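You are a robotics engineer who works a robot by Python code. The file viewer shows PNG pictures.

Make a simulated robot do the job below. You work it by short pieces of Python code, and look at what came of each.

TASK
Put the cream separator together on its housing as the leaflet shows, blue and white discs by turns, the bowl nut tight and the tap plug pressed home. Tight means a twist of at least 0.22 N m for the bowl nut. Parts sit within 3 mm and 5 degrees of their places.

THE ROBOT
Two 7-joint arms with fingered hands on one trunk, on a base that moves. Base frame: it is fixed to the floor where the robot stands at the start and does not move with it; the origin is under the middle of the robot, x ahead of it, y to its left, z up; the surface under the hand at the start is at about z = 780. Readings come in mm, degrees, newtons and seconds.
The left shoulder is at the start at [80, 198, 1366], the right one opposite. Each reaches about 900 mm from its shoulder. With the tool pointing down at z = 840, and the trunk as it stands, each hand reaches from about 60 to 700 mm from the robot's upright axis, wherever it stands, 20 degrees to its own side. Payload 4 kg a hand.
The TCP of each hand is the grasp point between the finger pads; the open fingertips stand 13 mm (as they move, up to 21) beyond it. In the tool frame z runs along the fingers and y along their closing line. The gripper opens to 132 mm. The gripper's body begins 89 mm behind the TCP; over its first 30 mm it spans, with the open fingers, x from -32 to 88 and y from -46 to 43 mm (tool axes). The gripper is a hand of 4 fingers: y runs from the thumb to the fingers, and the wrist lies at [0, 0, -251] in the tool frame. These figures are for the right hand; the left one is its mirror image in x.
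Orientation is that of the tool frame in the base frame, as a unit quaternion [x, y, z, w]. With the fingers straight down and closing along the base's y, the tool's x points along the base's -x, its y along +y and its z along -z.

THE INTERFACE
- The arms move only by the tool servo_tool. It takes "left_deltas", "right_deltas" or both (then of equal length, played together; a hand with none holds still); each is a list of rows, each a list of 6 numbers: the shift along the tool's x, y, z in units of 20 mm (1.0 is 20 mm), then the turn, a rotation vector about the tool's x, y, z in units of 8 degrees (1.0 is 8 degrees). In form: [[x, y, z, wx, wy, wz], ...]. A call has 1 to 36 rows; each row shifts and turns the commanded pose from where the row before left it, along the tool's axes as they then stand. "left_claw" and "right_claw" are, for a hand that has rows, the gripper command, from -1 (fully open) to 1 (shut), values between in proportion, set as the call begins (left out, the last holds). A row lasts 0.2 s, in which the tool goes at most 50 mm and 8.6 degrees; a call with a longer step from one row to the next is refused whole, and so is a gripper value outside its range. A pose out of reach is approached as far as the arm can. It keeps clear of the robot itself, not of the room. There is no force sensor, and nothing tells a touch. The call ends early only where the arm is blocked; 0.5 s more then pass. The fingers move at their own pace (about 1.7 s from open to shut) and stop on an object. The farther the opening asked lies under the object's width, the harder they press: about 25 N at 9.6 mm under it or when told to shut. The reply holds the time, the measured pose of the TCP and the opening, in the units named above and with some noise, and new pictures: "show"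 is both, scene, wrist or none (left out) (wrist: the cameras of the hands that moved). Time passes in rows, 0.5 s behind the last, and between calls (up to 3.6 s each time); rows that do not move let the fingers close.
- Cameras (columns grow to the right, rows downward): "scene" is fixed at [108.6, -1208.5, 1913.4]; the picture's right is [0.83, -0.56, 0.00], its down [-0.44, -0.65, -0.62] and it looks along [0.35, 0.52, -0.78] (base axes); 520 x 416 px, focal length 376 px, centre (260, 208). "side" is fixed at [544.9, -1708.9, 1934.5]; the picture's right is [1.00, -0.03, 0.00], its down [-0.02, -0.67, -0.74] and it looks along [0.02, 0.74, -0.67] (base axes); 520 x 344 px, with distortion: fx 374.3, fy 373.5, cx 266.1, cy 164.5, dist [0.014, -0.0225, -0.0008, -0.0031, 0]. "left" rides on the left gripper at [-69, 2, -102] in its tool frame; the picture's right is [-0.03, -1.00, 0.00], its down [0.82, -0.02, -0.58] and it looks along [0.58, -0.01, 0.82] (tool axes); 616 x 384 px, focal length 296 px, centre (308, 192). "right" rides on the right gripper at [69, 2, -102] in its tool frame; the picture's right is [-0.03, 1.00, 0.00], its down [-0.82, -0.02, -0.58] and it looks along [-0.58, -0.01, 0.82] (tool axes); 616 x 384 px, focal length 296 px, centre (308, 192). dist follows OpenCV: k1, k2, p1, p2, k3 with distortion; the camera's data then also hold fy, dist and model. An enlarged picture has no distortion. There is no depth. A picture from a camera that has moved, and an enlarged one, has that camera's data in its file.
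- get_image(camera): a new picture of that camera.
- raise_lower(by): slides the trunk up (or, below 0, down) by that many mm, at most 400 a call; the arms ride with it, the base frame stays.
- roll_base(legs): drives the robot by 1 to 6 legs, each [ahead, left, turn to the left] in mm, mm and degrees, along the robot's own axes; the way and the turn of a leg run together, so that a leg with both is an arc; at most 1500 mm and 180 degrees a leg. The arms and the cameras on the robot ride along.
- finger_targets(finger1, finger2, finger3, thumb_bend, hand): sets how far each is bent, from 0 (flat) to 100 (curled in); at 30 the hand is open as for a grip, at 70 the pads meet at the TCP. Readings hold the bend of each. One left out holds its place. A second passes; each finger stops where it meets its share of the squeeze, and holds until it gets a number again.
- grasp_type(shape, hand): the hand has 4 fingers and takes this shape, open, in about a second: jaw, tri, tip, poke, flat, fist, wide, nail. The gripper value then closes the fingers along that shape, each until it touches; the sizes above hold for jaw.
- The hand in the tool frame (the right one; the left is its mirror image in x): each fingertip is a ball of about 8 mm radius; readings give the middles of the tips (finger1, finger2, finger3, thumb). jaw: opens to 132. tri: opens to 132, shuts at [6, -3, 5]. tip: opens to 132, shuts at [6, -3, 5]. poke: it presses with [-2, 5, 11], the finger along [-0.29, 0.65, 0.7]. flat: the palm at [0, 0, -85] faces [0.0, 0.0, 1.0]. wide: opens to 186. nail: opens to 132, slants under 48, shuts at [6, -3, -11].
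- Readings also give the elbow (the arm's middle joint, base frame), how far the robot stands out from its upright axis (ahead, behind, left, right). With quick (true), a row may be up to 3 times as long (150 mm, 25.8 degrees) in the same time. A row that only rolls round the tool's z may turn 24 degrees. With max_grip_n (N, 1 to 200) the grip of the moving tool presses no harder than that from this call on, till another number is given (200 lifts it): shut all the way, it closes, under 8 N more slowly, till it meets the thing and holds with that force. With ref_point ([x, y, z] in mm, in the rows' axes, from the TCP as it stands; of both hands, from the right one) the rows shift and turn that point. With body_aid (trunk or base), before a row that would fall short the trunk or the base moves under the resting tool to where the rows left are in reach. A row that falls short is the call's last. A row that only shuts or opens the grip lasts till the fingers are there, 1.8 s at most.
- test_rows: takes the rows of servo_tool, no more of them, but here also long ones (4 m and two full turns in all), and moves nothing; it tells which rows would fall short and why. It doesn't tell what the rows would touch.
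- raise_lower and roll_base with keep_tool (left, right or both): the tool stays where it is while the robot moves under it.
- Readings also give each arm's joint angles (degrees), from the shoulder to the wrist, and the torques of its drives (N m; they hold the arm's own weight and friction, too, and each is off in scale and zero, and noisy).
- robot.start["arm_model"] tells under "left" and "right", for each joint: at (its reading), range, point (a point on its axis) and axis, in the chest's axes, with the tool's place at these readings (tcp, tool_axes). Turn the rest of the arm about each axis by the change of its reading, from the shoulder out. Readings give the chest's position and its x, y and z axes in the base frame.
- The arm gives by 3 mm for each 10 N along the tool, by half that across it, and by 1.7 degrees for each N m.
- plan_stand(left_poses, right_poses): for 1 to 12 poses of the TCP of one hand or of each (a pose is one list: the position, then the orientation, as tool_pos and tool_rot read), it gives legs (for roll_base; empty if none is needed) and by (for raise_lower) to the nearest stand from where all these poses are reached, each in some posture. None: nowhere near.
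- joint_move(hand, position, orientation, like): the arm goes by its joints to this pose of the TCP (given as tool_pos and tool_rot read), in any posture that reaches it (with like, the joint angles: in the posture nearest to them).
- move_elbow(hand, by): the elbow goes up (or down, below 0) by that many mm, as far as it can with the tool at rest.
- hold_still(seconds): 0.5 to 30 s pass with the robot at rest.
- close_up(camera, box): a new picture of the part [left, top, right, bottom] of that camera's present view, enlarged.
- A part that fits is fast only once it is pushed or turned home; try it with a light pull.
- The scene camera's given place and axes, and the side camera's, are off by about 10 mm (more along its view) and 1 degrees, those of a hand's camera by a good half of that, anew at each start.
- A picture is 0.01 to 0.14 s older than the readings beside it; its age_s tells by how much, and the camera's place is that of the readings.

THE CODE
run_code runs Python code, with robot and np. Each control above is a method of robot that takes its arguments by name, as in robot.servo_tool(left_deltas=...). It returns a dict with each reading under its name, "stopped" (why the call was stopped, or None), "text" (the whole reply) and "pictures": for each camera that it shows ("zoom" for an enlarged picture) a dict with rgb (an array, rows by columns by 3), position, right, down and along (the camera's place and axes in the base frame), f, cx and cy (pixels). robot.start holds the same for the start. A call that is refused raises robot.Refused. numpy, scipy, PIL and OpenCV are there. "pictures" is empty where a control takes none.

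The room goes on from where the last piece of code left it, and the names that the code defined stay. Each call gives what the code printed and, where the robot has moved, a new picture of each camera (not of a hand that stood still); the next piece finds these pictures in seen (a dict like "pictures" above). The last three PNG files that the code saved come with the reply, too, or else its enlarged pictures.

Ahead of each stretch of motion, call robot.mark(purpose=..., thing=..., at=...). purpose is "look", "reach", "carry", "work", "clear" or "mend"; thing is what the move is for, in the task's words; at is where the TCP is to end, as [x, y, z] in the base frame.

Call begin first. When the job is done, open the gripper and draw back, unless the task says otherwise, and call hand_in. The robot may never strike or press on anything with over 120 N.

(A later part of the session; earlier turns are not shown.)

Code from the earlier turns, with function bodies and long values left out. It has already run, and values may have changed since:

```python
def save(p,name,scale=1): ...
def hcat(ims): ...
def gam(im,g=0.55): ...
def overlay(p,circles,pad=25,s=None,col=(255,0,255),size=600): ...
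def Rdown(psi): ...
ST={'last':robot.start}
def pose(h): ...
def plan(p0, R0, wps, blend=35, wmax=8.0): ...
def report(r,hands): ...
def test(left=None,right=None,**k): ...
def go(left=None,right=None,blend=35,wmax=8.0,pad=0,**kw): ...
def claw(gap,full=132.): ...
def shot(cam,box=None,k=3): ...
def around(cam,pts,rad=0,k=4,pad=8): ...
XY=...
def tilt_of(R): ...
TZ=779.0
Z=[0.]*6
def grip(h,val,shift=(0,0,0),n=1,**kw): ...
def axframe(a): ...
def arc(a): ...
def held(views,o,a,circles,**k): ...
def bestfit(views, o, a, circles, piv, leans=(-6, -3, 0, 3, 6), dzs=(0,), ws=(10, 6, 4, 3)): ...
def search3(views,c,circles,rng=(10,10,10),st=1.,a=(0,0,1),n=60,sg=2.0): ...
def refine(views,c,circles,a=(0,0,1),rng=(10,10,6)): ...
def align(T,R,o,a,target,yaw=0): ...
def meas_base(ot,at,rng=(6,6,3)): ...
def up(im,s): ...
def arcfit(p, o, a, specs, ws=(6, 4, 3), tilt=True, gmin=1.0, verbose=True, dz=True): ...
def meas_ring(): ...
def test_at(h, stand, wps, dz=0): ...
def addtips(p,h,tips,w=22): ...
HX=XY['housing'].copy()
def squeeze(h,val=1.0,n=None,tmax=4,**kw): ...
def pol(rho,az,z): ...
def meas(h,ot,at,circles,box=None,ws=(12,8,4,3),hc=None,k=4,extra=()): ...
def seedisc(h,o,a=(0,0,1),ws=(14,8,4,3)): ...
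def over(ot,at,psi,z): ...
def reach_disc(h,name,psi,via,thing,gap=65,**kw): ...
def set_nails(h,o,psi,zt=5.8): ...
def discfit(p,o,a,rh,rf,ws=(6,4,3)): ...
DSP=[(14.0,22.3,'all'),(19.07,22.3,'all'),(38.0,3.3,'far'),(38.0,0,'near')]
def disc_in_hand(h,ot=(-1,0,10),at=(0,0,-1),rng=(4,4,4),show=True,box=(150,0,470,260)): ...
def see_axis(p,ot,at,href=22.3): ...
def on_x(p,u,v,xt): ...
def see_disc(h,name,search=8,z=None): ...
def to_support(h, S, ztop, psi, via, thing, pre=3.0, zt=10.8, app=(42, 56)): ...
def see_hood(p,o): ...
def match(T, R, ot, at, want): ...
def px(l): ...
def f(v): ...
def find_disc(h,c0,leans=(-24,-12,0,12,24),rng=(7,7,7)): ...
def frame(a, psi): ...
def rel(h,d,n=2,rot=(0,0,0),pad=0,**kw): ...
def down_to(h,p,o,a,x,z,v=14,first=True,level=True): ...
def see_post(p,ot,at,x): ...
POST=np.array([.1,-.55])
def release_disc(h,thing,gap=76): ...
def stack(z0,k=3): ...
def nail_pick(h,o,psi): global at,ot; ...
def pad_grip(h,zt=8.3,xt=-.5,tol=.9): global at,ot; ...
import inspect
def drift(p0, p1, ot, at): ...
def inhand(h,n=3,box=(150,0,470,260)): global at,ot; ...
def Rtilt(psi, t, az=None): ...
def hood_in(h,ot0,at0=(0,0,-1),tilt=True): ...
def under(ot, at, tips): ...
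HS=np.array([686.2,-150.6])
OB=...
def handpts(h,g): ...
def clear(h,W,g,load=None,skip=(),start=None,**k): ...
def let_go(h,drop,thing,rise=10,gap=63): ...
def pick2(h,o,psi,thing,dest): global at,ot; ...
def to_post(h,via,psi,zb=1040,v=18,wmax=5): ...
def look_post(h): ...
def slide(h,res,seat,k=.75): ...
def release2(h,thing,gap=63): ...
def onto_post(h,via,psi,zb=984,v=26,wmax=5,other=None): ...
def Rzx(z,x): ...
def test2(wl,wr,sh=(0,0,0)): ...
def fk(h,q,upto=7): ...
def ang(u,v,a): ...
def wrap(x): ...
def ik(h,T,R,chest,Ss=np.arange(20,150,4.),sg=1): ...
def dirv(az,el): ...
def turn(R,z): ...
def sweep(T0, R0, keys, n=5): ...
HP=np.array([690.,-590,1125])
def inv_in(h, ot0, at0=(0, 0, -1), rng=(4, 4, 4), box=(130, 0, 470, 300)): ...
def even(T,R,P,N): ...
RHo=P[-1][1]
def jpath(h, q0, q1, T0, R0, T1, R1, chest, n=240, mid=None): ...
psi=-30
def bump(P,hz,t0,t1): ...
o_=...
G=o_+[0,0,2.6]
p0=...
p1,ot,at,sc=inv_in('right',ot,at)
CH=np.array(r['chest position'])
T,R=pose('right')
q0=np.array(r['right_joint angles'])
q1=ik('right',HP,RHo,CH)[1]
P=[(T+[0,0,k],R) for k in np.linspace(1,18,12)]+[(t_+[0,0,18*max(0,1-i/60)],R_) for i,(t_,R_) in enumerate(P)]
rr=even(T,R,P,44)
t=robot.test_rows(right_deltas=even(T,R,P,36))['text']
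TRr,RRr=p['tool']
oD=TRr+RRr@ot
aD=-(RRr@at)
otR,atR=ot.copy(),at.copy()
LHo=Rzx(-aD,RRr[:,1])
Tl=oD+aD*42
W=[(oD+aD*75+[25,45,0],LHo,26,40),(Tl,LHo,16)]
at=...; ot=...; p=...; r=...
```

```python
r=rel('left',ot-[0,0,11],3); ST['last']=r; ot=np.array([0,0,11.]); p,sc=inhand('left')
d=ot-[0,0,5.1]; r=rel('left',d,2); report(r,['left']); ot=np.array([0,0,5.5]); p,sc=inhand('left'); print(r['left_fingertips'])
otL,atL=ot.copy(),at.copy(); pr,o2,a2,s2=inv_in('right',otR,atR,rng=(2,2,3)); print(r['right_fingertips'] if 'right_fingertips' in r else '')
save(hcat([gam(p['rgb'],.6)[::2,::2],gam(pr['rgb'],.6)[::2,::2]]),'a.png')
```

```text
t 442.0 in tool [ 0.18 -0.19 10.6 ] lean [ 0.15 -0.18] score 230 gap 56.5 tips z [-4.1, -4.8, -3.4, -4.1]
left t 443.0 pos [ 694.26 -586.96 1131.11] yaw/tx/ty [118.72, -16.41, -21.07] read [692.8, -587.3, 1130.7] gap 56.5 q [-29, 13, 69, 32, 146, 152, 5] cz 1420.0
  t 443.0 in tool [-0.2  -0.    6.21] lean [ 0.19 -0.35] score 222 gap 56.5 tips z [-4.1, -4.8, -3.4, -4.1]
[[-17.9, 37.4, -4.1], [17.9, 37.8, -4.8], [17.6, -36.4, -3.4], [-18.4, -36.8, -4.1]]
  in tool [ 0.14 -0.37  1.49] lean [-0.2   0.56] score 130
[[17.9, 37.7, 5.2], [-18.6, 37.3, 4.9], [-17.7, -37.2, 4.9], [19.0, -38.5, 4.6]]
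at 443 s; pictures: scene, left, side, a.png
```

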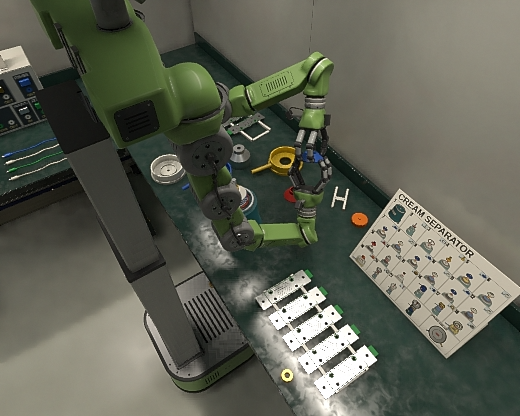

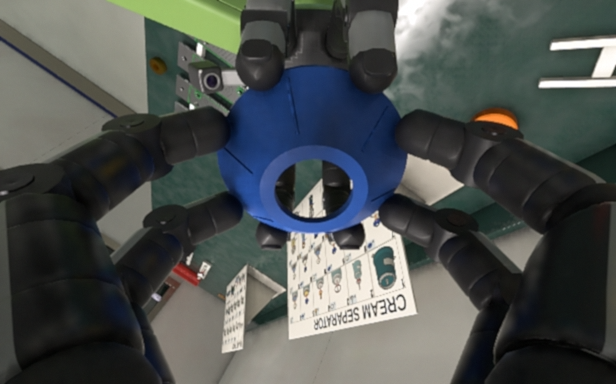

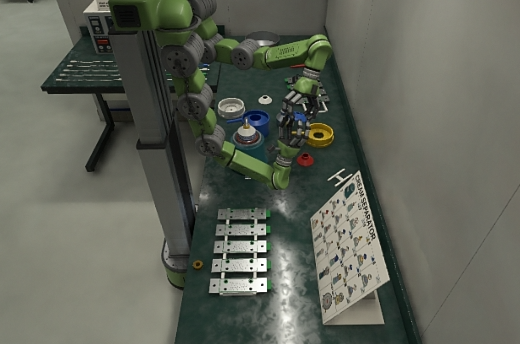

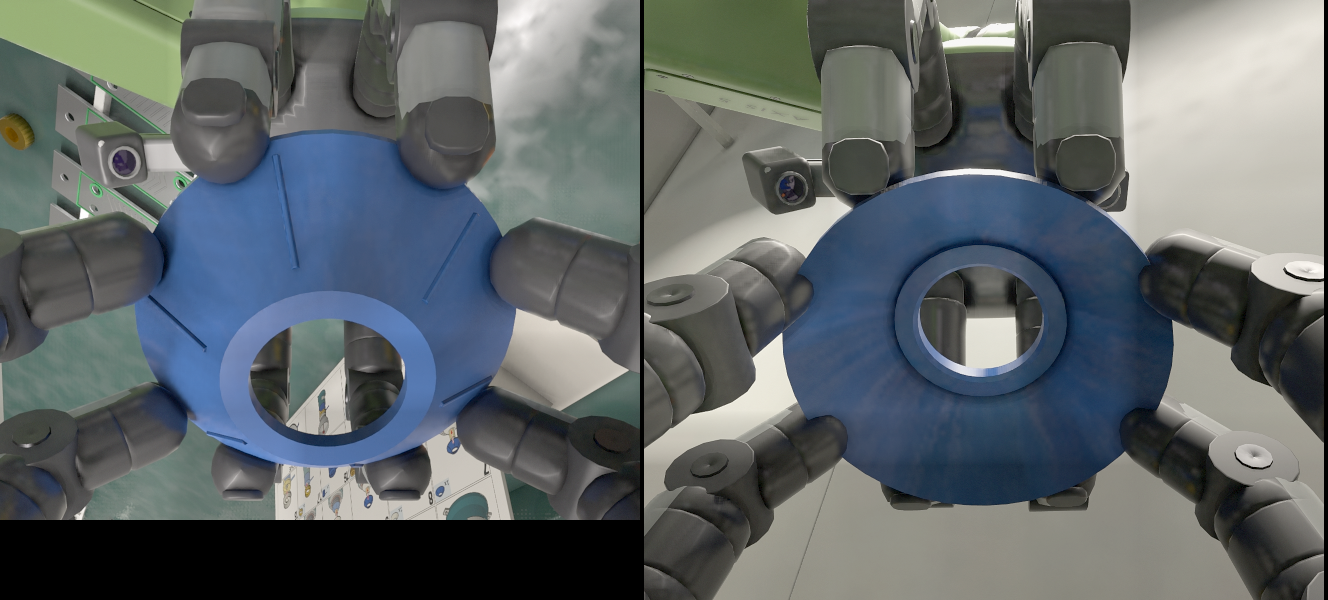

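```python
r=robot.servo_tool(left_deltas=[[0,0,.04,0,0,0],Z],left_claw=claw(50),max_grip_n=6); ST['last']=r; p,sc=inhand('left'); print(r['left_fingertips'])
r=robot.servo_tool(right_deltas=[Z,Z],right_claw=claw(74)); ST['last']=r; print(r['right_finger_gap']); p,sc=inhand('left'); print(r['left_fingertips'])
pr=shot('right',[130,0,470,300],4)
save(hcat([gam(p['rgb'],.6)[::2,::2],gam(pr['rgb'],.6)[::2,::2]]),'a.png')
```

```text
t 444.1 in tool [-0.33  0.03  5.8 ] lean [0.23 0.05] score 224 gap 56.6 tips z [-4.1, -5.4, -4.5, -4.6]
[[-17.9, 37.4, -4.1], [17.7, 35.8, -5.4], [17.7, -36.1, -4.5], [-18.9, -35.6, -4.6]]
73.8
  t 446.1 in tool [-0.34  0.03  5.76] lean [0.14 0.08] score 236 gap 56.6 tips z [-4.1, -5.4, -4.5, -4.6]
[[-17.9, 37.4, -4.1], [17.7, 35.8, -5.4], [17.7, -36.1, -4.5], [-18.9, -35.6, -4.6]]
at 446 s; pictures: scene, right, side, a.png
```

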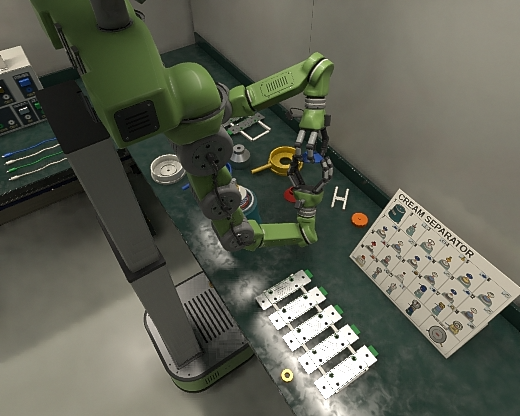

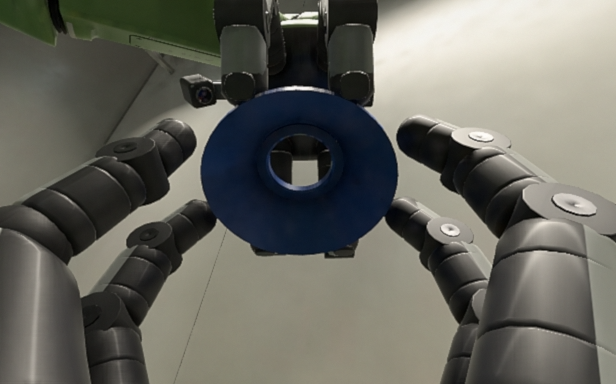

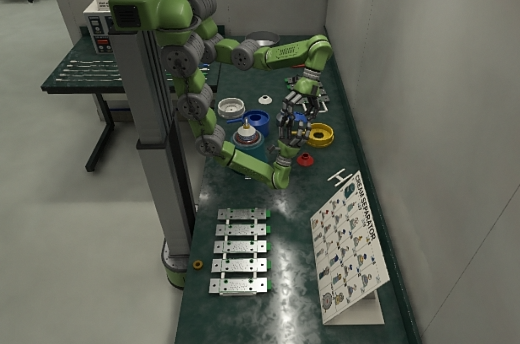

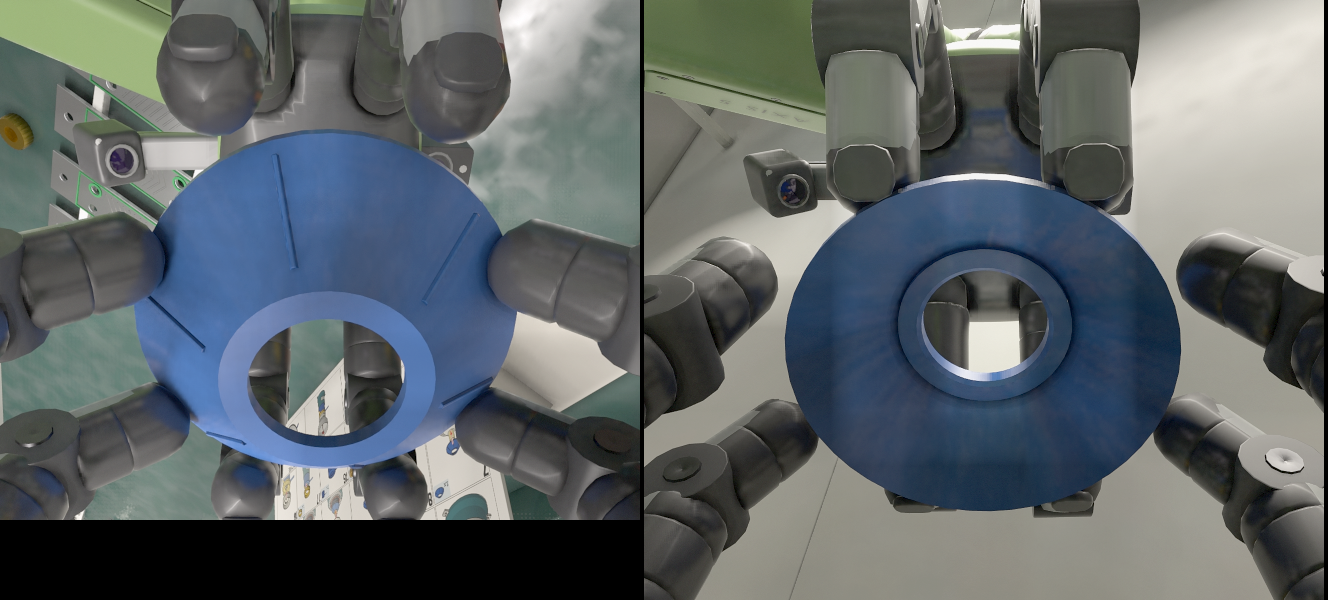

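```python
CH=np.array(r['chest position']); T,R=pose('right'); q0=np.array(r['right_joint angles'])
N1=np.r_[XY['nut'],865.]; R1=Rdown(-5); q1=ik('right',N1,R1,CH)[1]; print(q1.round())
T0_=T-R[:,2]*24; P=[(T-R[:,2]*k,R) for k in np.linspace(1,24,24)]+bump(jpath('right',q0,q1,T0_,R,N1,R1,CH),40,.55,1.)
print([t_.round().tolist() for t_,R_ in P[24::30]])
rr=even(T,R,P[:24],2)+even(T0_,R,P[24:],34); print(max(np.linalg.norm(d[3:])*8 for d in rr),max(np.linalg.norm(d[:3])*20 for d in rr))
TL,RL=pose('left'); Rp=Rdown(100); top=np.r_[HX+POST,1041]-Rp@ot; d=np.array([.95,-.3])
WL=[((640,-490,1075),Rdown(108),16,50),(top+np.r_[d*42,3],Rp,20,25),(top+np.r_[d*10,0],Rp,16,0),(top,Rp,8,0),(top-[0,0,12],Rp,8,0),(top-[0,0,55],Rp,14)]
ll=plan(TL,RL,WL,wmax=4); print(len(ll)); ll=[Z]*(36-len(ll))+ll
t=robot.test_rows(left_deltas=ll,right_deltas=rr)['text']; print(t[:300]); save(np.zeros((8,8,3),np.uint8),'z.png')
```

```text
[ 90. -32.  67.  53. 146. 107. -29.]
[[685.0, -602.0, 1106.0], [669.0, -772.0, 1144.0], [584.0, -920.0, 1143.0], [463.0, -1015.0, 1102.0], [346.0, -1047.0, 1033.0], [269.0, -1030.0, 975.0], [247.0, -995.0, 927.0], [273.0, -973.0, 883.0]]
8.745846008941024 38.30791175003079
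23
every row is in reach
left fingertips at the last pose, as now bent (base frame): [[457.0, -429.0, 996.0], [464.0, -464.0, 996.0], [535.0, -452.0, 996.0], [528.0, -415.0, 996.0]]
right fingertips at the last pose, as now bent (base frame): [[310.0, -935.0, 859.0], [345.0, -938.0, 859.0], [338.0, -10
at 446 s; pictures: scene, side, z.png
```

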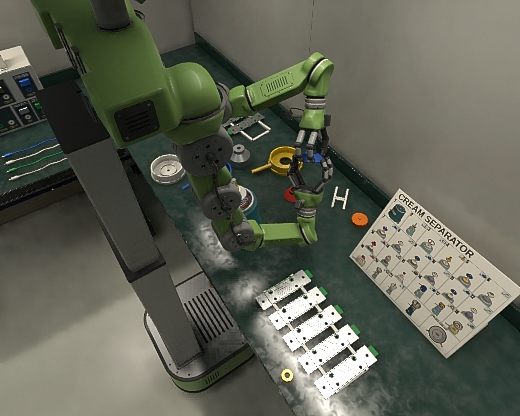

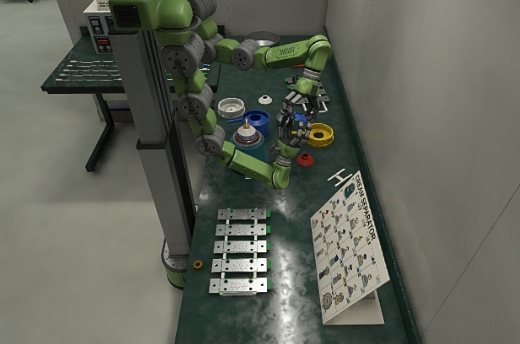

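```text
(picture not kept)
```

```python
R1=Rdown(-35); q1=ik('right',N1,R1,CH)[1]; P=bump(jpath('right',q0,q1,T0_,R,N1,R1,CH),40,.55,1.)
rr=rr[:2]+even(T0_,R,P,34); mx=max(np.linalg.norm(d[3:])*8 for d in rr); t=robot.test_rows(left_deltas=ll,right_deltas=rr)['text']; print(mx,t[:22])
if mx<8.6 and 'would fall short' not in t:
    robot.mark(purpose='carry',thing='blue disc',at=[float(HX[0]),float(HX[1]),973.])
    r=robot.servo_tool(left_deltas=ll,right_deltas=rr); report(r,['left','right']); res=look_post('left')
    if res: p,o,a,x=res; c=see_post(p,ot,at,x); print('hole - post top',(o+a*22.3-c)[:2]); save(overlay(p,ST['geo'],30,size=400),'a.png')
```

```text
8.540671357499152 every row is in reach

left t 453.8 pos [ 496.94 -443.36  991.6 ] yaw/tx/ty [100.37, 0.25, 0.14] read [496.7, -442.7, 991.4] gap 57.1 q [-49, -50, 71, 91, 122, 146, 1] cz 1414.3
right t 453.8 pos [ 323.19 -979.89  864.15] yaw/tx/ty [-34.93, 0.26, 0.14] read [323.6, -980.3, 865.1] gap 73.9 q [90, -8, 17, 94, 134, 128, -11] cz 1414.3
  t 453.8 in tool [-0.35 -0.61  6.65] lean [-0.03 -0.52] score 211 gap 57.1 tips z [-4.6, -5.2, -4.1, -4.0]
  fit [498.11, -441.19, 0.71, -0.0, 0.0] n 54 med px 0.45
  hole - post [-0.61 -1.16] bottom z 984.2 lean [ 0.25 -0.02]
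  post top - axis [ 0.1  -0.75] 0.88
hole - post top [-0.61 -0.96]
at 454 s; pictures: scene, right, left, side, a.png
```

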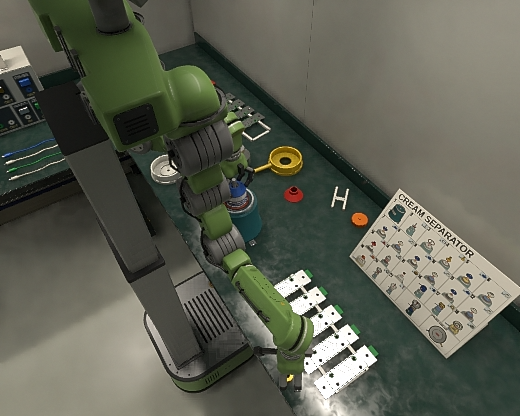

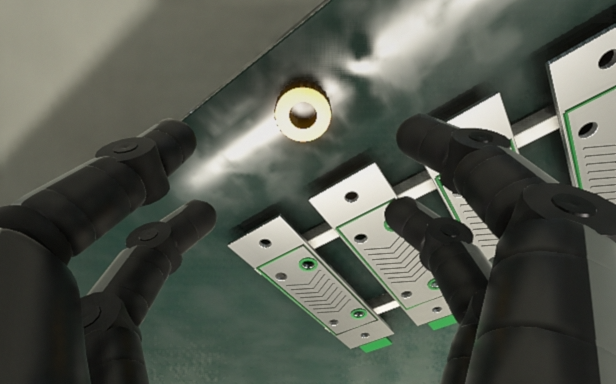

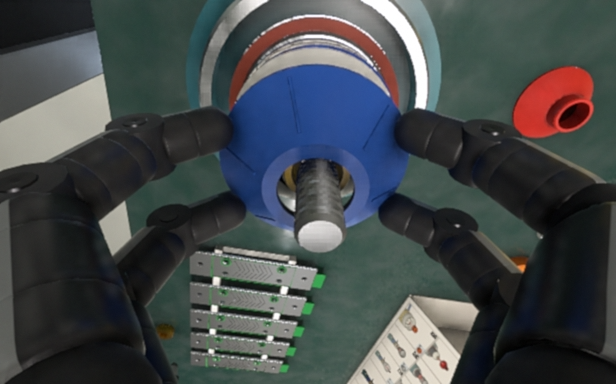

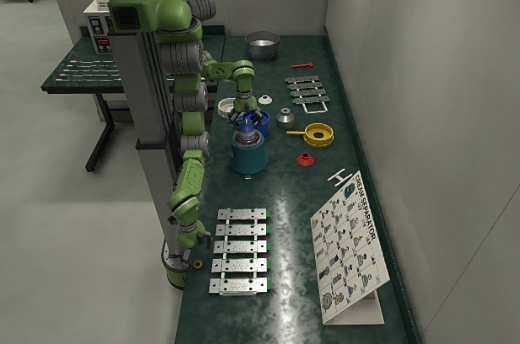

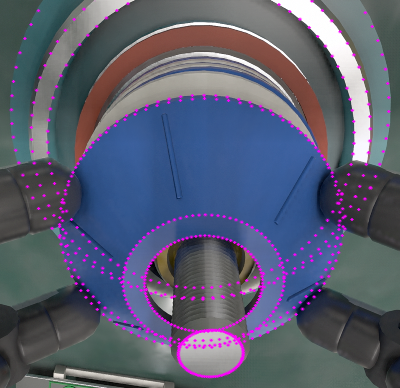

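```python
zb=slide('left',res,965.6,k=.8)
if zb<969.5 and ot[2]>3.5:
    zb=release2('left','blue disc')
    if zb<968:
        OB['stack']=(*HX,30,979); OB['tube']=(*HX,20,989)
        T,R=pose('left'); G=np.array([*XY['w3'],TZ+4]); psi=135
        WL=[(T+[0,4,56],R,24,12),((600,-360,1045),Rdown(106),36,60),((665,-130,945),Rdown(120),40,80),((596,60,870),Rdown(psi),36,30),(G+[0,0,40],Rdown(psi),20)]
        clear('left',WL+[(G,Rdown(psi),10)],57)
        if test(left=WL+[(G,Rdown(psi),10)]):
            robot.mark(purpose='reach',thing='white disc',at=[float(v) for v in G])
            r=go(left=WL,left_claw=claw(57.3)); print(r['left_fingertips'])
            o=see_disc('left','w3')
```

```text
left t 455.6 pos [ 496.99 -440.57  974.68] yaw/tx/ty [100.43, 0.13, 0.13] read [496.0, -439.5, 974.0] gap 57.1 q [-48, -49, 66, 92, 124, 142, 4] cz 1414.3
  t 455.6 in tool [-0.36 -0.6   6.51] lean [-0.   -0.45] score 185 gap 57.1 tips z [-4.6, -5.2, -4.1, -4.0]
  fit [497.6, -441.18, 0.75, -0.0, 0.0] n 64 med px 0.3
  hole - post [-0.05  1.62] bottom z 967.4 lean [ 0.31 -0.04]
  disc in tool [ 0.13 -0.77 22.88] lean [ 0.14 -0.2 ] score 196
  fit [497.59, -439.81, 0.01, 0.0, -0.0] n 73 med px 0.26
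  hole - post [-0.08  1.44] bottom z 965.7 lean [ 0.07 -0.18]
clearance {'stack': (23, 0), 'post': (9, 3), 'tube': (19, 0)}
25 rows: every row is in reach
left t 462.7 pos [593.89  72.   821.78] yaw/tx/ty [134.52, 0.21, -0.23] read [593.0, 71.3, 821.6] gap 57.0 q [50, -5, 42, 48, 149, 102, -37] cz 1420.6
[[-18.4, 36.3, -3.9], [18.3, 36.0, -4.4], [17.5, -35.9, -4.2], [-18.5, -36.2, -3.3]]
disc [591.32  74.08 778.86] lean [-0.   -0.06] in tool [-3.53  0.36 42.9 ] n 314 0.5
at 463 s; pictures: scene, left, side, a.png, s.png, d.png
```

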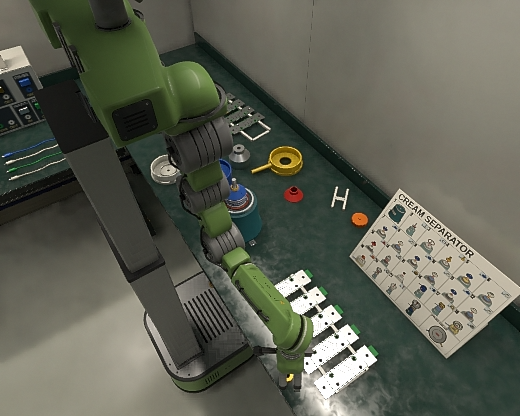

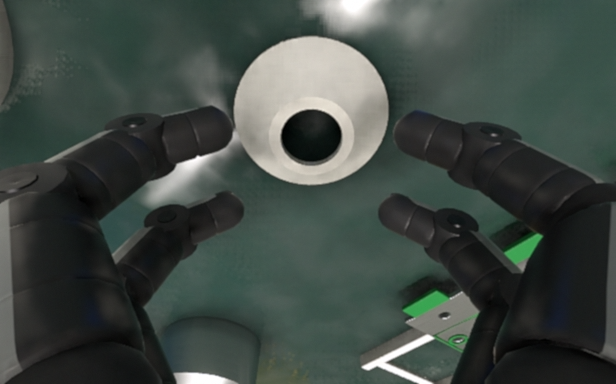

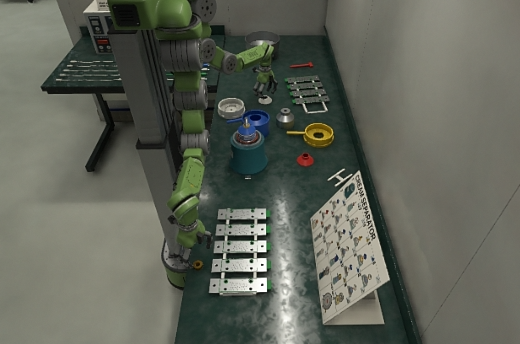

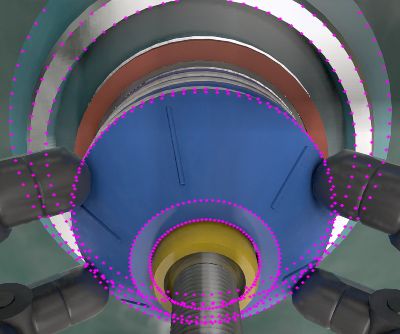

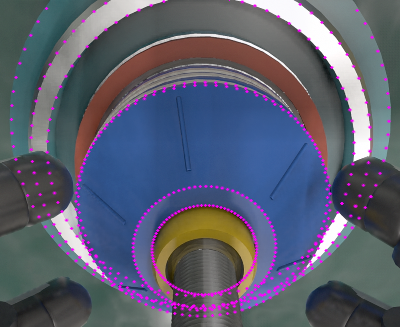

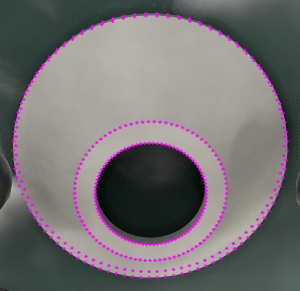

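```python
o[2]=779.1
ok=pick2('left',o,psi,'white disc',np.r_[HX,977]); print(ok)
if ok:
    res=onto_post('left',[((610,20,860),Rdown(132),22,50),((665,-190,965),Rdown(115),27,80),((615,-355,1040),Rdown(102),26,50)],95,zb=987)
    if res: p,o,a,x=res; c=see_post(p,ot,at,x); print('hole - post top',(o+a*22.3-c)[:2]); save(overlay(p,ST['geo'],30,size=400),'a.png')
```

```text
left t 464.4 pos [591.92  73.92 786.09] yaw/tx/ty [135.0, -0.05, 0.45] read [591.7, 73.9, 785.1] gap 57.1 q [50, 0, 34, 44, 152, 93, -33] cz 1420.7
  disc in tool [0.01 0.3  5.7 ] lean [-0.29 -0.26] score 197
   [[-17.4, 37.1, -4.8], [17.6, 36.8, -5.0], [17.8, -36.7, -4.8], [-18.1, -36.4, -5.1]]
  t 466.2 in tool [-0.06 -0.03  5.39] lean [-0.05 -0.07] score 199 gap 56.7 tips z [-4.9, -4.6, -5.0, -5.1]
   [[-17.9, 35.4, -4.9], [17.5, 36.0, -4.6], [18.0, -35.3, -5.0], [-18.1, -36.4, -5.1]]
True
clearance {'post': (8, 26)}
33 rows: every row is in reach
left t 473.8 pos [ 499.67 -443.31  995.19] yaw/tx/ty [95.31, 0.16, -0.39] read [498.1, -442.1, 993.8] gap 56.7 q [-48, -47, 66, 94, 121, 147, -6] cz 1423.7
  t 473.8 in tool [ 0.02 -0.13  5.82] lean [ 0.04 -0.01] score 179 gap 56.7 tips z [-4.9, -4.6, -5.0, -5.1]
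  fit [498.88, -441.68, 0.34, -0.0, 0.0] n 51 med px 0.29
  hole - post [ 0.79 -0.99] bottom z 989.0 lean [-0.15  0.35]
  post top - axis [ 0.1  -0.75] 0.89
hole - post top [ 0.79 -0.79]
at 474 s; pictures: scene, left, side, a.png
```

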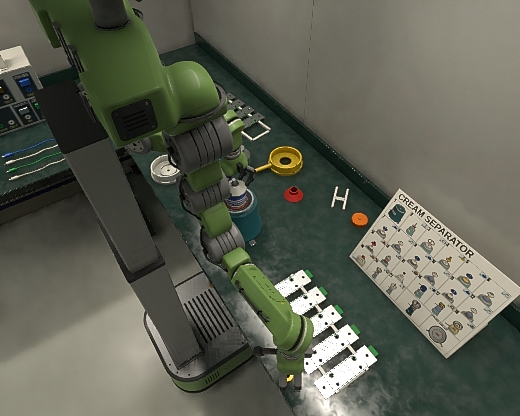

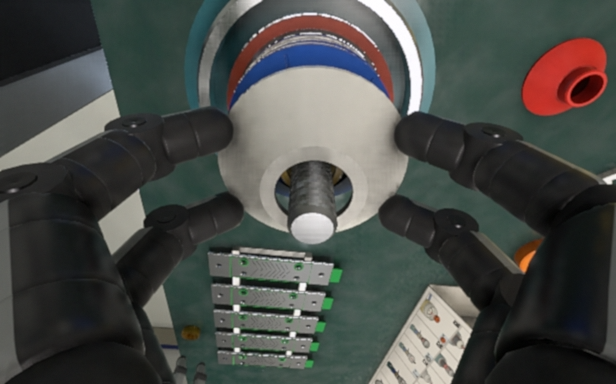

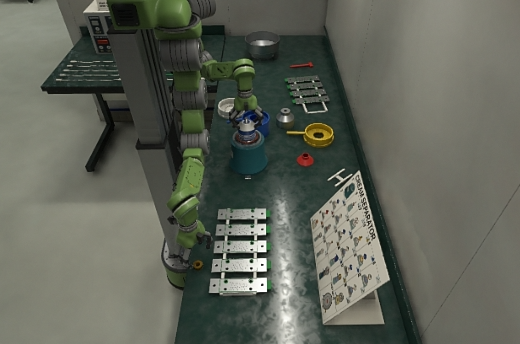

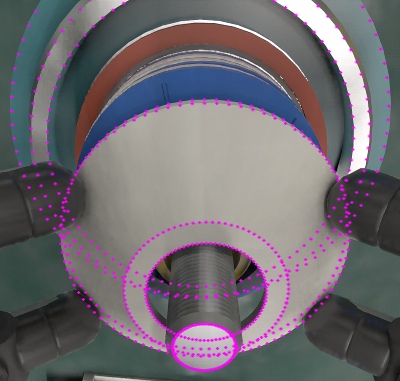

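```python
zb=slide('left',res,970.0,k=.8)
if zb<974 and ot[2]>3.5:
    zb=release2('left','white disc')
    if zb<972.5:
        print(DSP); DSP0=list(DSP); DSP=[(13.8,35.4,'all'),(16.3,35.4,'all')]+[s for s in DSP0 if s[0]>30]
        exec(inspect.getsource(see_disc).replace('[(14,22.3),(19.07,22.3),(38,3.3)]','[(13.8,35.4),(16.3,35.4),(38,3.3)]').replace('[170,0,450,230]','[170,0,450,260]'))
        exec(inspect.getsource(disc_in_hand).replace('22.3','35.4').replace('[(14.0,0),(19.07,0)]','[(13.8,0),(16.3,0)]').replace('box=(150,0,470,260)','box=(150,0,470,310)'))
        OB['stack']=(*HX,30,983); OB['tube']=(*HX,20,993)
        T,R=pose('left'); G=np.array([*XY['red'],TZ+4]); psi=95
        WL=[(T+[0,0,52],R,24,12),((610,-425,1045),Rdown(95),34,60),((752,-438,900),Rdown(psi),36,50),(G+[0,0,46],Rdown(psi),22)]
        clear('left',WL,57,skip=('red',))
        if test(left=WL+[(G,Rdown(psi),10)]):
            robot.mark(purpose='reach',thing='red top disc',at=[float(v) for v in G])
            r=go(left=WL,left_claw=claw(57.3)); print(r['left_fingertips'],r['left_elbow'])
            o=see_disc('left','red')
```

```text
left t 474.8 pos [ 498.82 -440.26  977.72] yaw/tx/ty [95.3, 0.14, -0.42] read [498.1, -439.2, 977.5] gap 56.7 q [-48, -45, 61, 95, 124, 143, -3] cz 1423.7
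  t 474.8 in tool [ 0.03 -0.11  5.84] lean [-0.01  0.07] score 209 gap 56.7 tips z [-4.9, -4.6, -5.0, -5.1]
  fit [498.57, -440.27, 0.72, -0.0, 0.0] n 58 med px 0.37
  hole - post [0.22 0.66] bottom z 971.2 lean [-0.23  0.42]
  disc in tool [-0.47 -0.22 20.15] lean [ 0.51 -0.12] score 205
  fit [498.41, -440.68, 0.94, 0.0, 0.0] n 58 med px 0.26
  hole - post [0.17 0.33] bottom z 970.1 lean [ 0.05 -0.06]
[(14.0, 22.3, 'all'), (19.07, 22.3, 'all'), (38.0, 3.3, 'far'), (38.0, 0, 'near')]
clearance {'stack': (21, 0), 'post': (10, 2), 'tube': (18, 0)}
20 rows: every row is in reach
left t 480.3 pos [ 760.17 -436.27  829.41] yaw/tx/ty [95.19, -0.09, 0.32] read [760.1, -436.1, 828.5] gap 56.8 q [-23, 14, 27, 41, 149, 99, -1] cz 1423.5
[[-18.0, 36.7, -3.9], [18.3, 36.5, -4.2], [18.1, -35.9, -5.1], [-17.7, -36.2, -5.2]] [485.4, -316.8, 1157.1]
disc [ 759.75 -438.27  779.25] lean [-0.13 -0.07] in tool [ 2.24  0.54 50.14] n 319 0.52
at 480 s; pictures: scene, left, side, a.png, s.png, d.png
```

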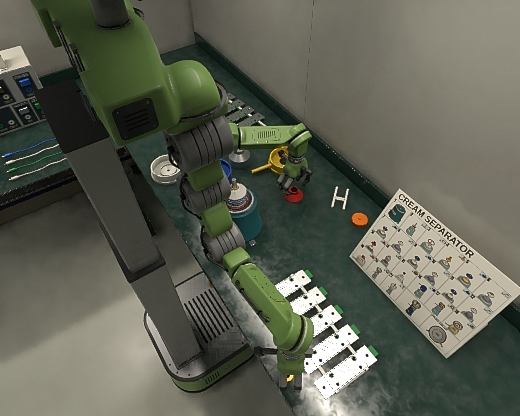

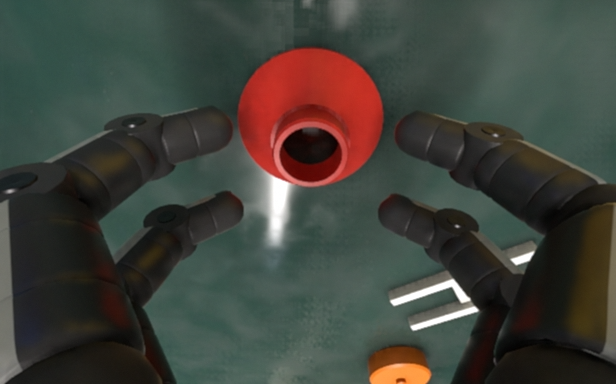

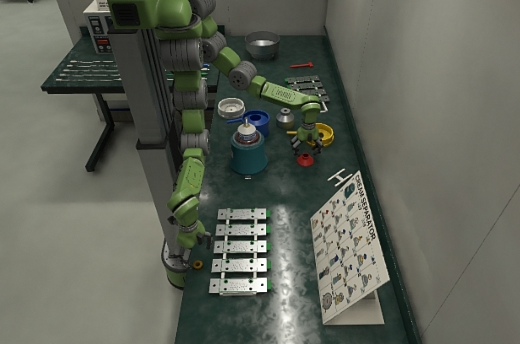

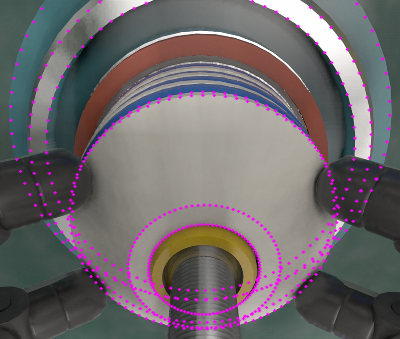

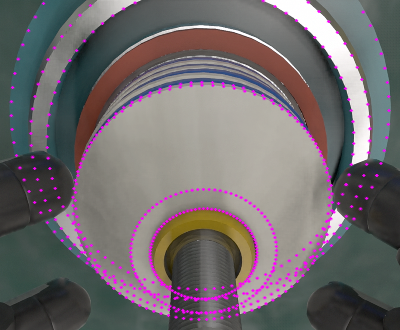

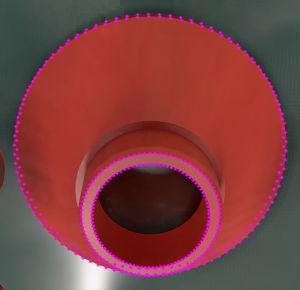

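```python
exec(inspect.getsource(inhand).replace('box=(150,0,470,260)','box=(150,0,470,310)'))
o[2]=779.1
ok=pick2('left',o,psi,'red top disc',np.r_[HX,981]); print(ok)
if ok:
    res=onto_post('left',[((745,-438,880),Rdown(95),22,50),((635,-432,1030),Rdown(95),26,60)],95,zb=988)
```

```text
left t 481.9 pos [ 762.5  -438.62  784.94] yaw/tx/ty [94.82, 0.34, -0.07] read [759.7, -437.5, 783.8] gap 56.8 q [-24, 21, 17, 35, 155, 87, 4] cz 1424.5
  disc in tool [-0.8   0.08  5.29] lean [-0.08 -0.15] score 171
   [[-17.4, 36.9, -5.1], [19.1, 36.9, -4.4], [18.1, -35.9, -5.1], [-18.0, -36.8, -5.2]]
  t 483.6 in tool [-0.88 -0.07  5.31] lean [-0.39 -0.38] score 177 gap 56.8 tips z [-5.0, -4.4, -5.1, -5.2]
   [[-17.8, 35.7, -5.0], [19.1, 36.9, -4.4], [18.1, -35.9, -5.1], [-18.0, -36.8, -5.2]]
True
clearance {'post': (8, 17), 'red': (-10, 0)}
23 rows: every row is in reach
left t 488.8 pos [ 499.38 -444.16  994.55] yaw/tx/ty [95.29, -0.26, -0.08] read [496.6, -443.8, 995.0] gap 56.8 q [-48, -45, 64, 94, 119, 149, -7] cz 1424.6
  t 488.8 in tool [-1.01 -0.1   5.78] lean [-0.45 -0.35] score 171 gap 56.8 tips z [-5.0, -4.7, -5.1, -5.2]
  fit [498.61, -440.41, -0.65, -0.0, -0.0] n 50 med px 0.29
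  hole - post [ 0.88 -1.98] bottom z 989.4 lean [0.58 0.56]
at 489 s; pictures: scene, left, side, a.png
```

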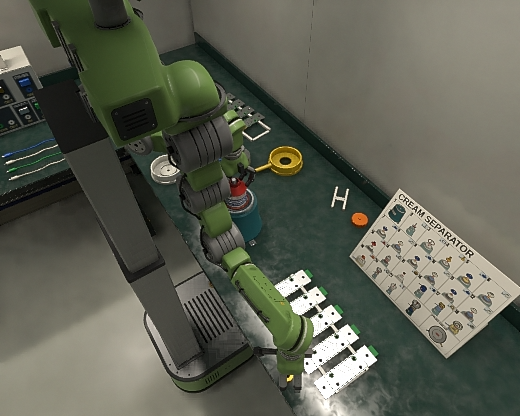

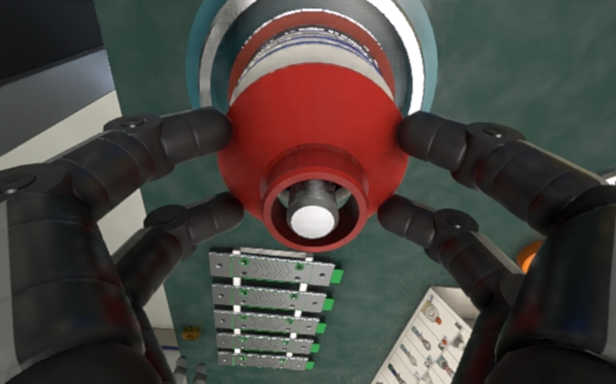

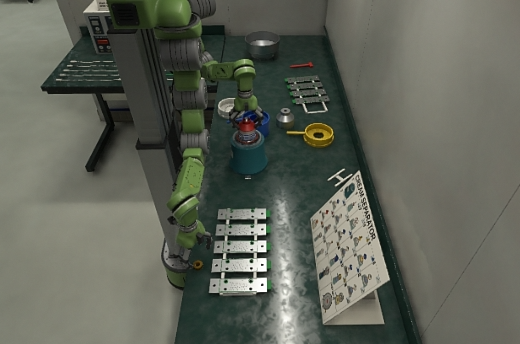

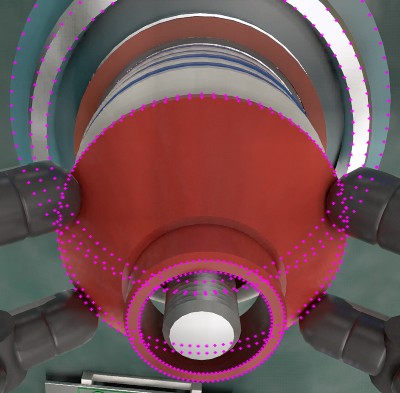

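```python
zb=slide('left',res,974.4,k=.85)
if zb<978.5 and ot[2]>3.5:
    zb=release2('left','red top disc')
    if zb<977:
        del OB['red']; OB['stack']=(*HX,30,987); OB['tube']=(*HX,18,1010)
        T,R=pose('left'); G=np.array([*HS,TZ+24]); psi=60
        WL=[(T+[0,0,48],R,22,12),((600,-360,1045),Rdown(85),34,60),((680,-165,925),Rdown(62),36,40),((*HS,870),Rdown(psi),24,10),(G,Rdown(psi),16)]
        clear('left',WL,100)
        if test(left=WL+[((*HS,900),Rdown(psi),30),((650,-320,1040),Rdown(80),30),((*HX,1061),Rdown(90),20)]):
            robot.mark(purpose='reach',thing='hood',at=[float(v) for v in G])
            r=go(left=WL,left_claw=claw(100),max_grip_n=20); print(r['left_fingertips'])
            p,ot,at=hood_in('left',(0,0,24),tilt=False); save(overlay(p,ST['geo'],40,size=400),'a.png')
```

```text
left t 489.7 pos [ 496.22 -440.64  980.8 ] yaw/tx/ty [95.39, -0.37, -0.13] read [497.3, -442.1, 980.9] gap 56.7 q [-48, -44, 60, 96, 122, 146, -5] cz 1424.6
  t 489.7 in tool [-1.23 -0.17  5.96] lean [-0.72 -0.26] score 139 gap 56.7 tips z [-5.0, -4.7, -5.3, -5.2]
  fit [497.03, -439.16, -0.02, -0.0, 0.0] n 52 med px 0.31
  hole - post [-0.67  0.74] bottom z 974.9 lean [0.54 0.88]
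  disc in tool [-0.57  0.31 19.62] lean [0.15 0.2 ] score 167
  fit [496.88, -441.1, 0.54, -0.0, 0.0] n 58 med px 0.26
  hole - post [-0.7   0.71] bottom z 974.4 lean [ 0.06 -0.06]
clearance {'stack': (25, 0), 'post': (1, 3), 'hood': (5, 19), 'hoodn': (7, 19), 'tube': (19, 3)}
39 rows: every row is in reach
left t 496.4 pos [ 689.74 -150.26  802.35] yaw/tx/ty [59.85, -0.13, 0.12] read [688.4, -151.3, 801.6] gap 96.7 q [15, -14, 46, 49, 150, 97, -74] cz 1424.3
[[-19.0, 58.5, 4.8], [18.9, 58.0, 5.1], [17.2, -58.6, 5.1], [-18.1, -57.6, 4.7]]
  hood [ 686.73 -148.76  778.76] lean [ 0.24 -0.64] in tool [ 0.24  3.28 23.6 ] n 181 0.63
at 496 s; pictures: scene, left, side, s.png, a.png
```

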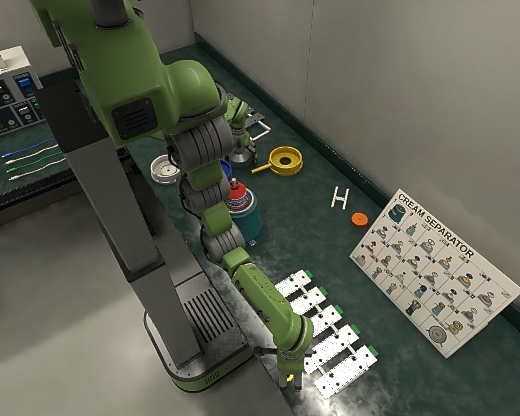

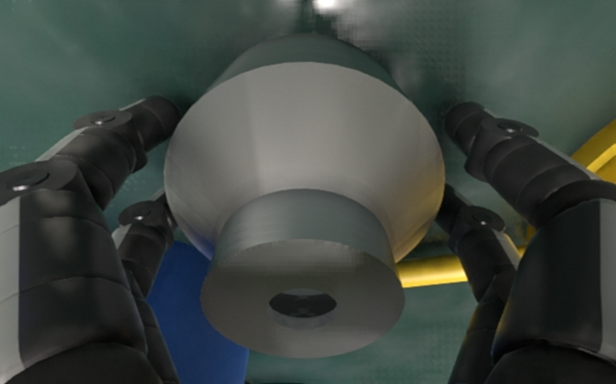

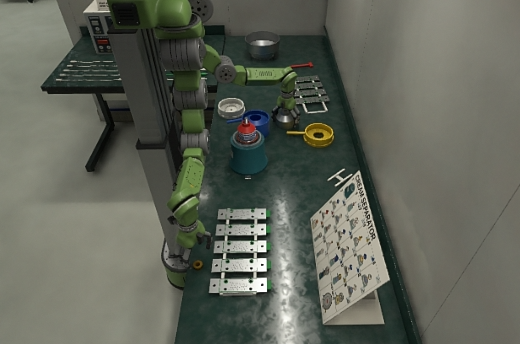

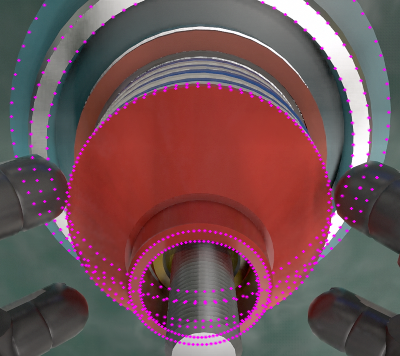

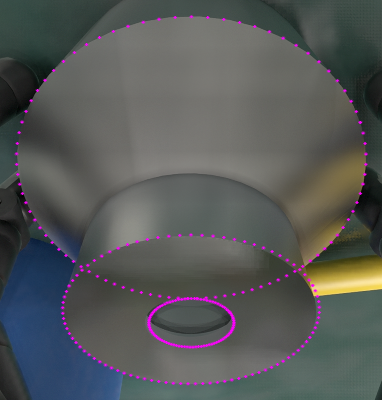

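```python
sv=[around(c,[[*HX,925],[*HX,1035]],55,6) for c in ('side','scene')]; save(hcat([gam(up(v['rgb'],2.5),.75) for v in sv]),'s.png')
r=robot.servo_tool(left_deltas=[[.01,.16,0,0,0,0],Z,Z],left_claw=claw(68),max_grip_n=20); print(r['t'],r['left_finger_gap'])
r=squeeze('left',claw(68))
p,ot,at=hood_in('left',(0,0,23.6)); T,R=pose('left')
if 74<r['left_finger_gap']<86:
    Rp=Rdown(90); top=np.r_[HX+POST,1037]-Rp@ot
    W=[(T+[0,0,95],R,22,30),((660,-310,1035),Rdown(78),32,60),(top+[40,25,0],Rp,26,20),(top,Rp,14)]
    HL=[[34*np.cos(t),34*np.sin(t),ot[2]-12,12] for t in np.arange(0,6.28,.5)]
    del OB['hood'],OB['hoodn']; clear('left',W,79,load=HL,wmax=5)
    if test(left=W,wmax=5):
        robot.mark(purpose='carry',thing='hood',at=[float(HX[0]),float(HX[1]),955.])
        r=go(left=W,wmax=5); p,ot,at=hood_in('left',ot,at); o,a,x=see_axis(p,ot,at,href=84.4); print('bottom - post',o[:2]-x[:2]-POST)
save(overlay(p,ST['geo'],30,size=450),'a.png')
```

```text
497.5 79.1
  t 497.8 gap 78.4 [[-18.4, 46.1, 5.0], [17.7, 46.6, 5.1], [18.3, -48.4, 4.3], [-19.4, -48.2, 6.3]]
left t 497.8 pos [ 685.77 -150.08  803.6 ] yaw/tx/ty [59.85, -0.06, -0.06] read [684.8, -149.0, 803.7] gap 78.4 q [15, -15, 46, 50, 150, 97, -75] cz 1424.3
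  hood [ 686.65 -150.35  780.15] lean [-0.35 -0.15] in tool [-0.24 -0.91 23.45] n 181 0.51
clearance {'post': (7, 17), 'tube': (25, 16)}
21 rows: every row is in reach
left t 502.6 pos [ 495.88 -441.91 1058.77] yaw/tx/ty [89.91, 0.05, -0.06] read [496.0, -441.0, 1057.0] gap 77.6 q [-48, -55, 83, 90, 105, 165, -26] cz 1424.7
  hood [ 496.07 -441.69 1035.14] lean [ 0.45 -0.1 ] in tool [-0.24 -0.16 23.64] n 179 0.48
  fit [497.88, -441.38, 2.01, -0.0, -0.0] n 60 med px 0.71
  hole - post [-1.24  0.09] bottom z 1033.1 lean [ 0.45 -0.1 ]
bottom - post [-1.91  0.24]
at 503 s; pictures: scene, left, side, s.png, a.png
```

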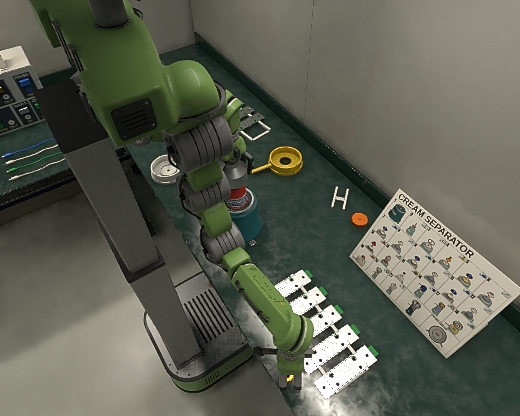

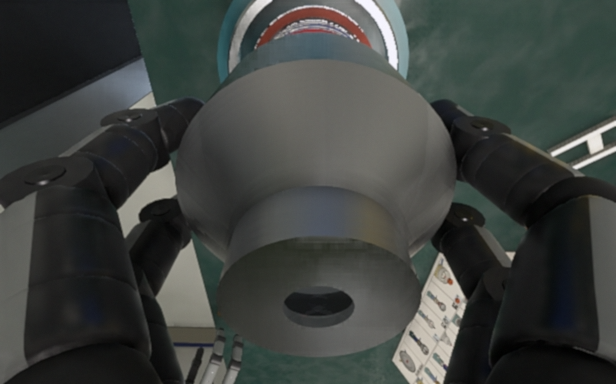

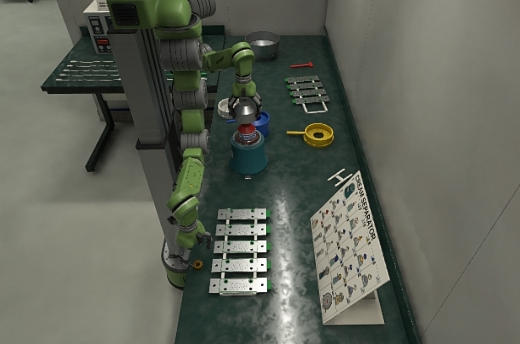

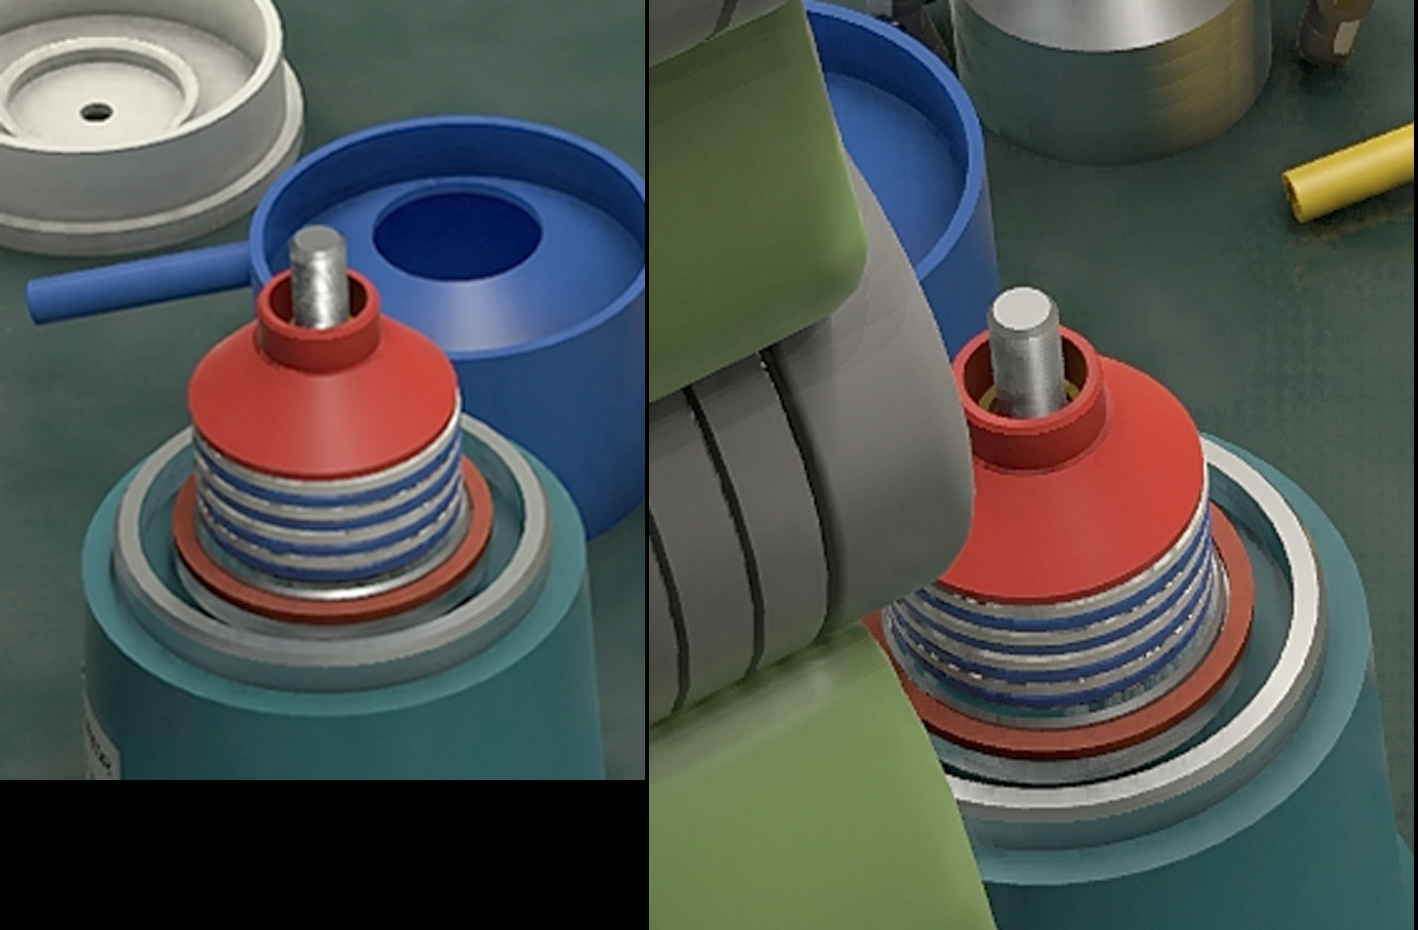

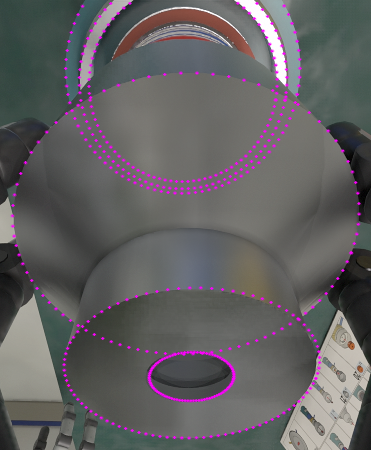

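```python
T,R=p['tool']; e=(o+a*50)[:2]-x[:2]-POST; d=np.r_[-e,0]; dz=o[2]-0.5*x[2]-954
r=go(left=[(T+d-[0,0,14],R,8,4),(T+d-[0,0,dz],R,13)])
p,ot,at=hood_in('left',ot,at); o,a,x=see_axis(p,ot,at,href=84.4); print('bottom - post',o[:2]-x[:2]-POST)
save(hcat([overlay(p,ST['geo'],30,size=450),gam(shot('left',[250,250,380,360],5)['rgb'],.5)]),'a.png')
```

```text
left t 505.3 pos [ 497.82 -441.17  978.11] yaw/tx/ty [89.83, 0.01, -0.09] read [498.8, -441.1, 979.0] gap 77.6 q [-48, -45, 61, 96, 122, 146, -10] cz 1422.0
  hood [ 498.03 -440.92  954.42] lean [ 0.42 -0.08] in tool [-0.29 -0.21 23.7 ] n 188 0.58
  fit [498.33, -440.76, -0.3, -0.0, 0.0] n 43 med px 0.24
  hole - post [0.22 0.26] bottom z 954.7 lean [ 0.42 -0.08]
bottom - post [-0.4   0.39]
at 505 s; pictures: scene, left, side, a.png
```

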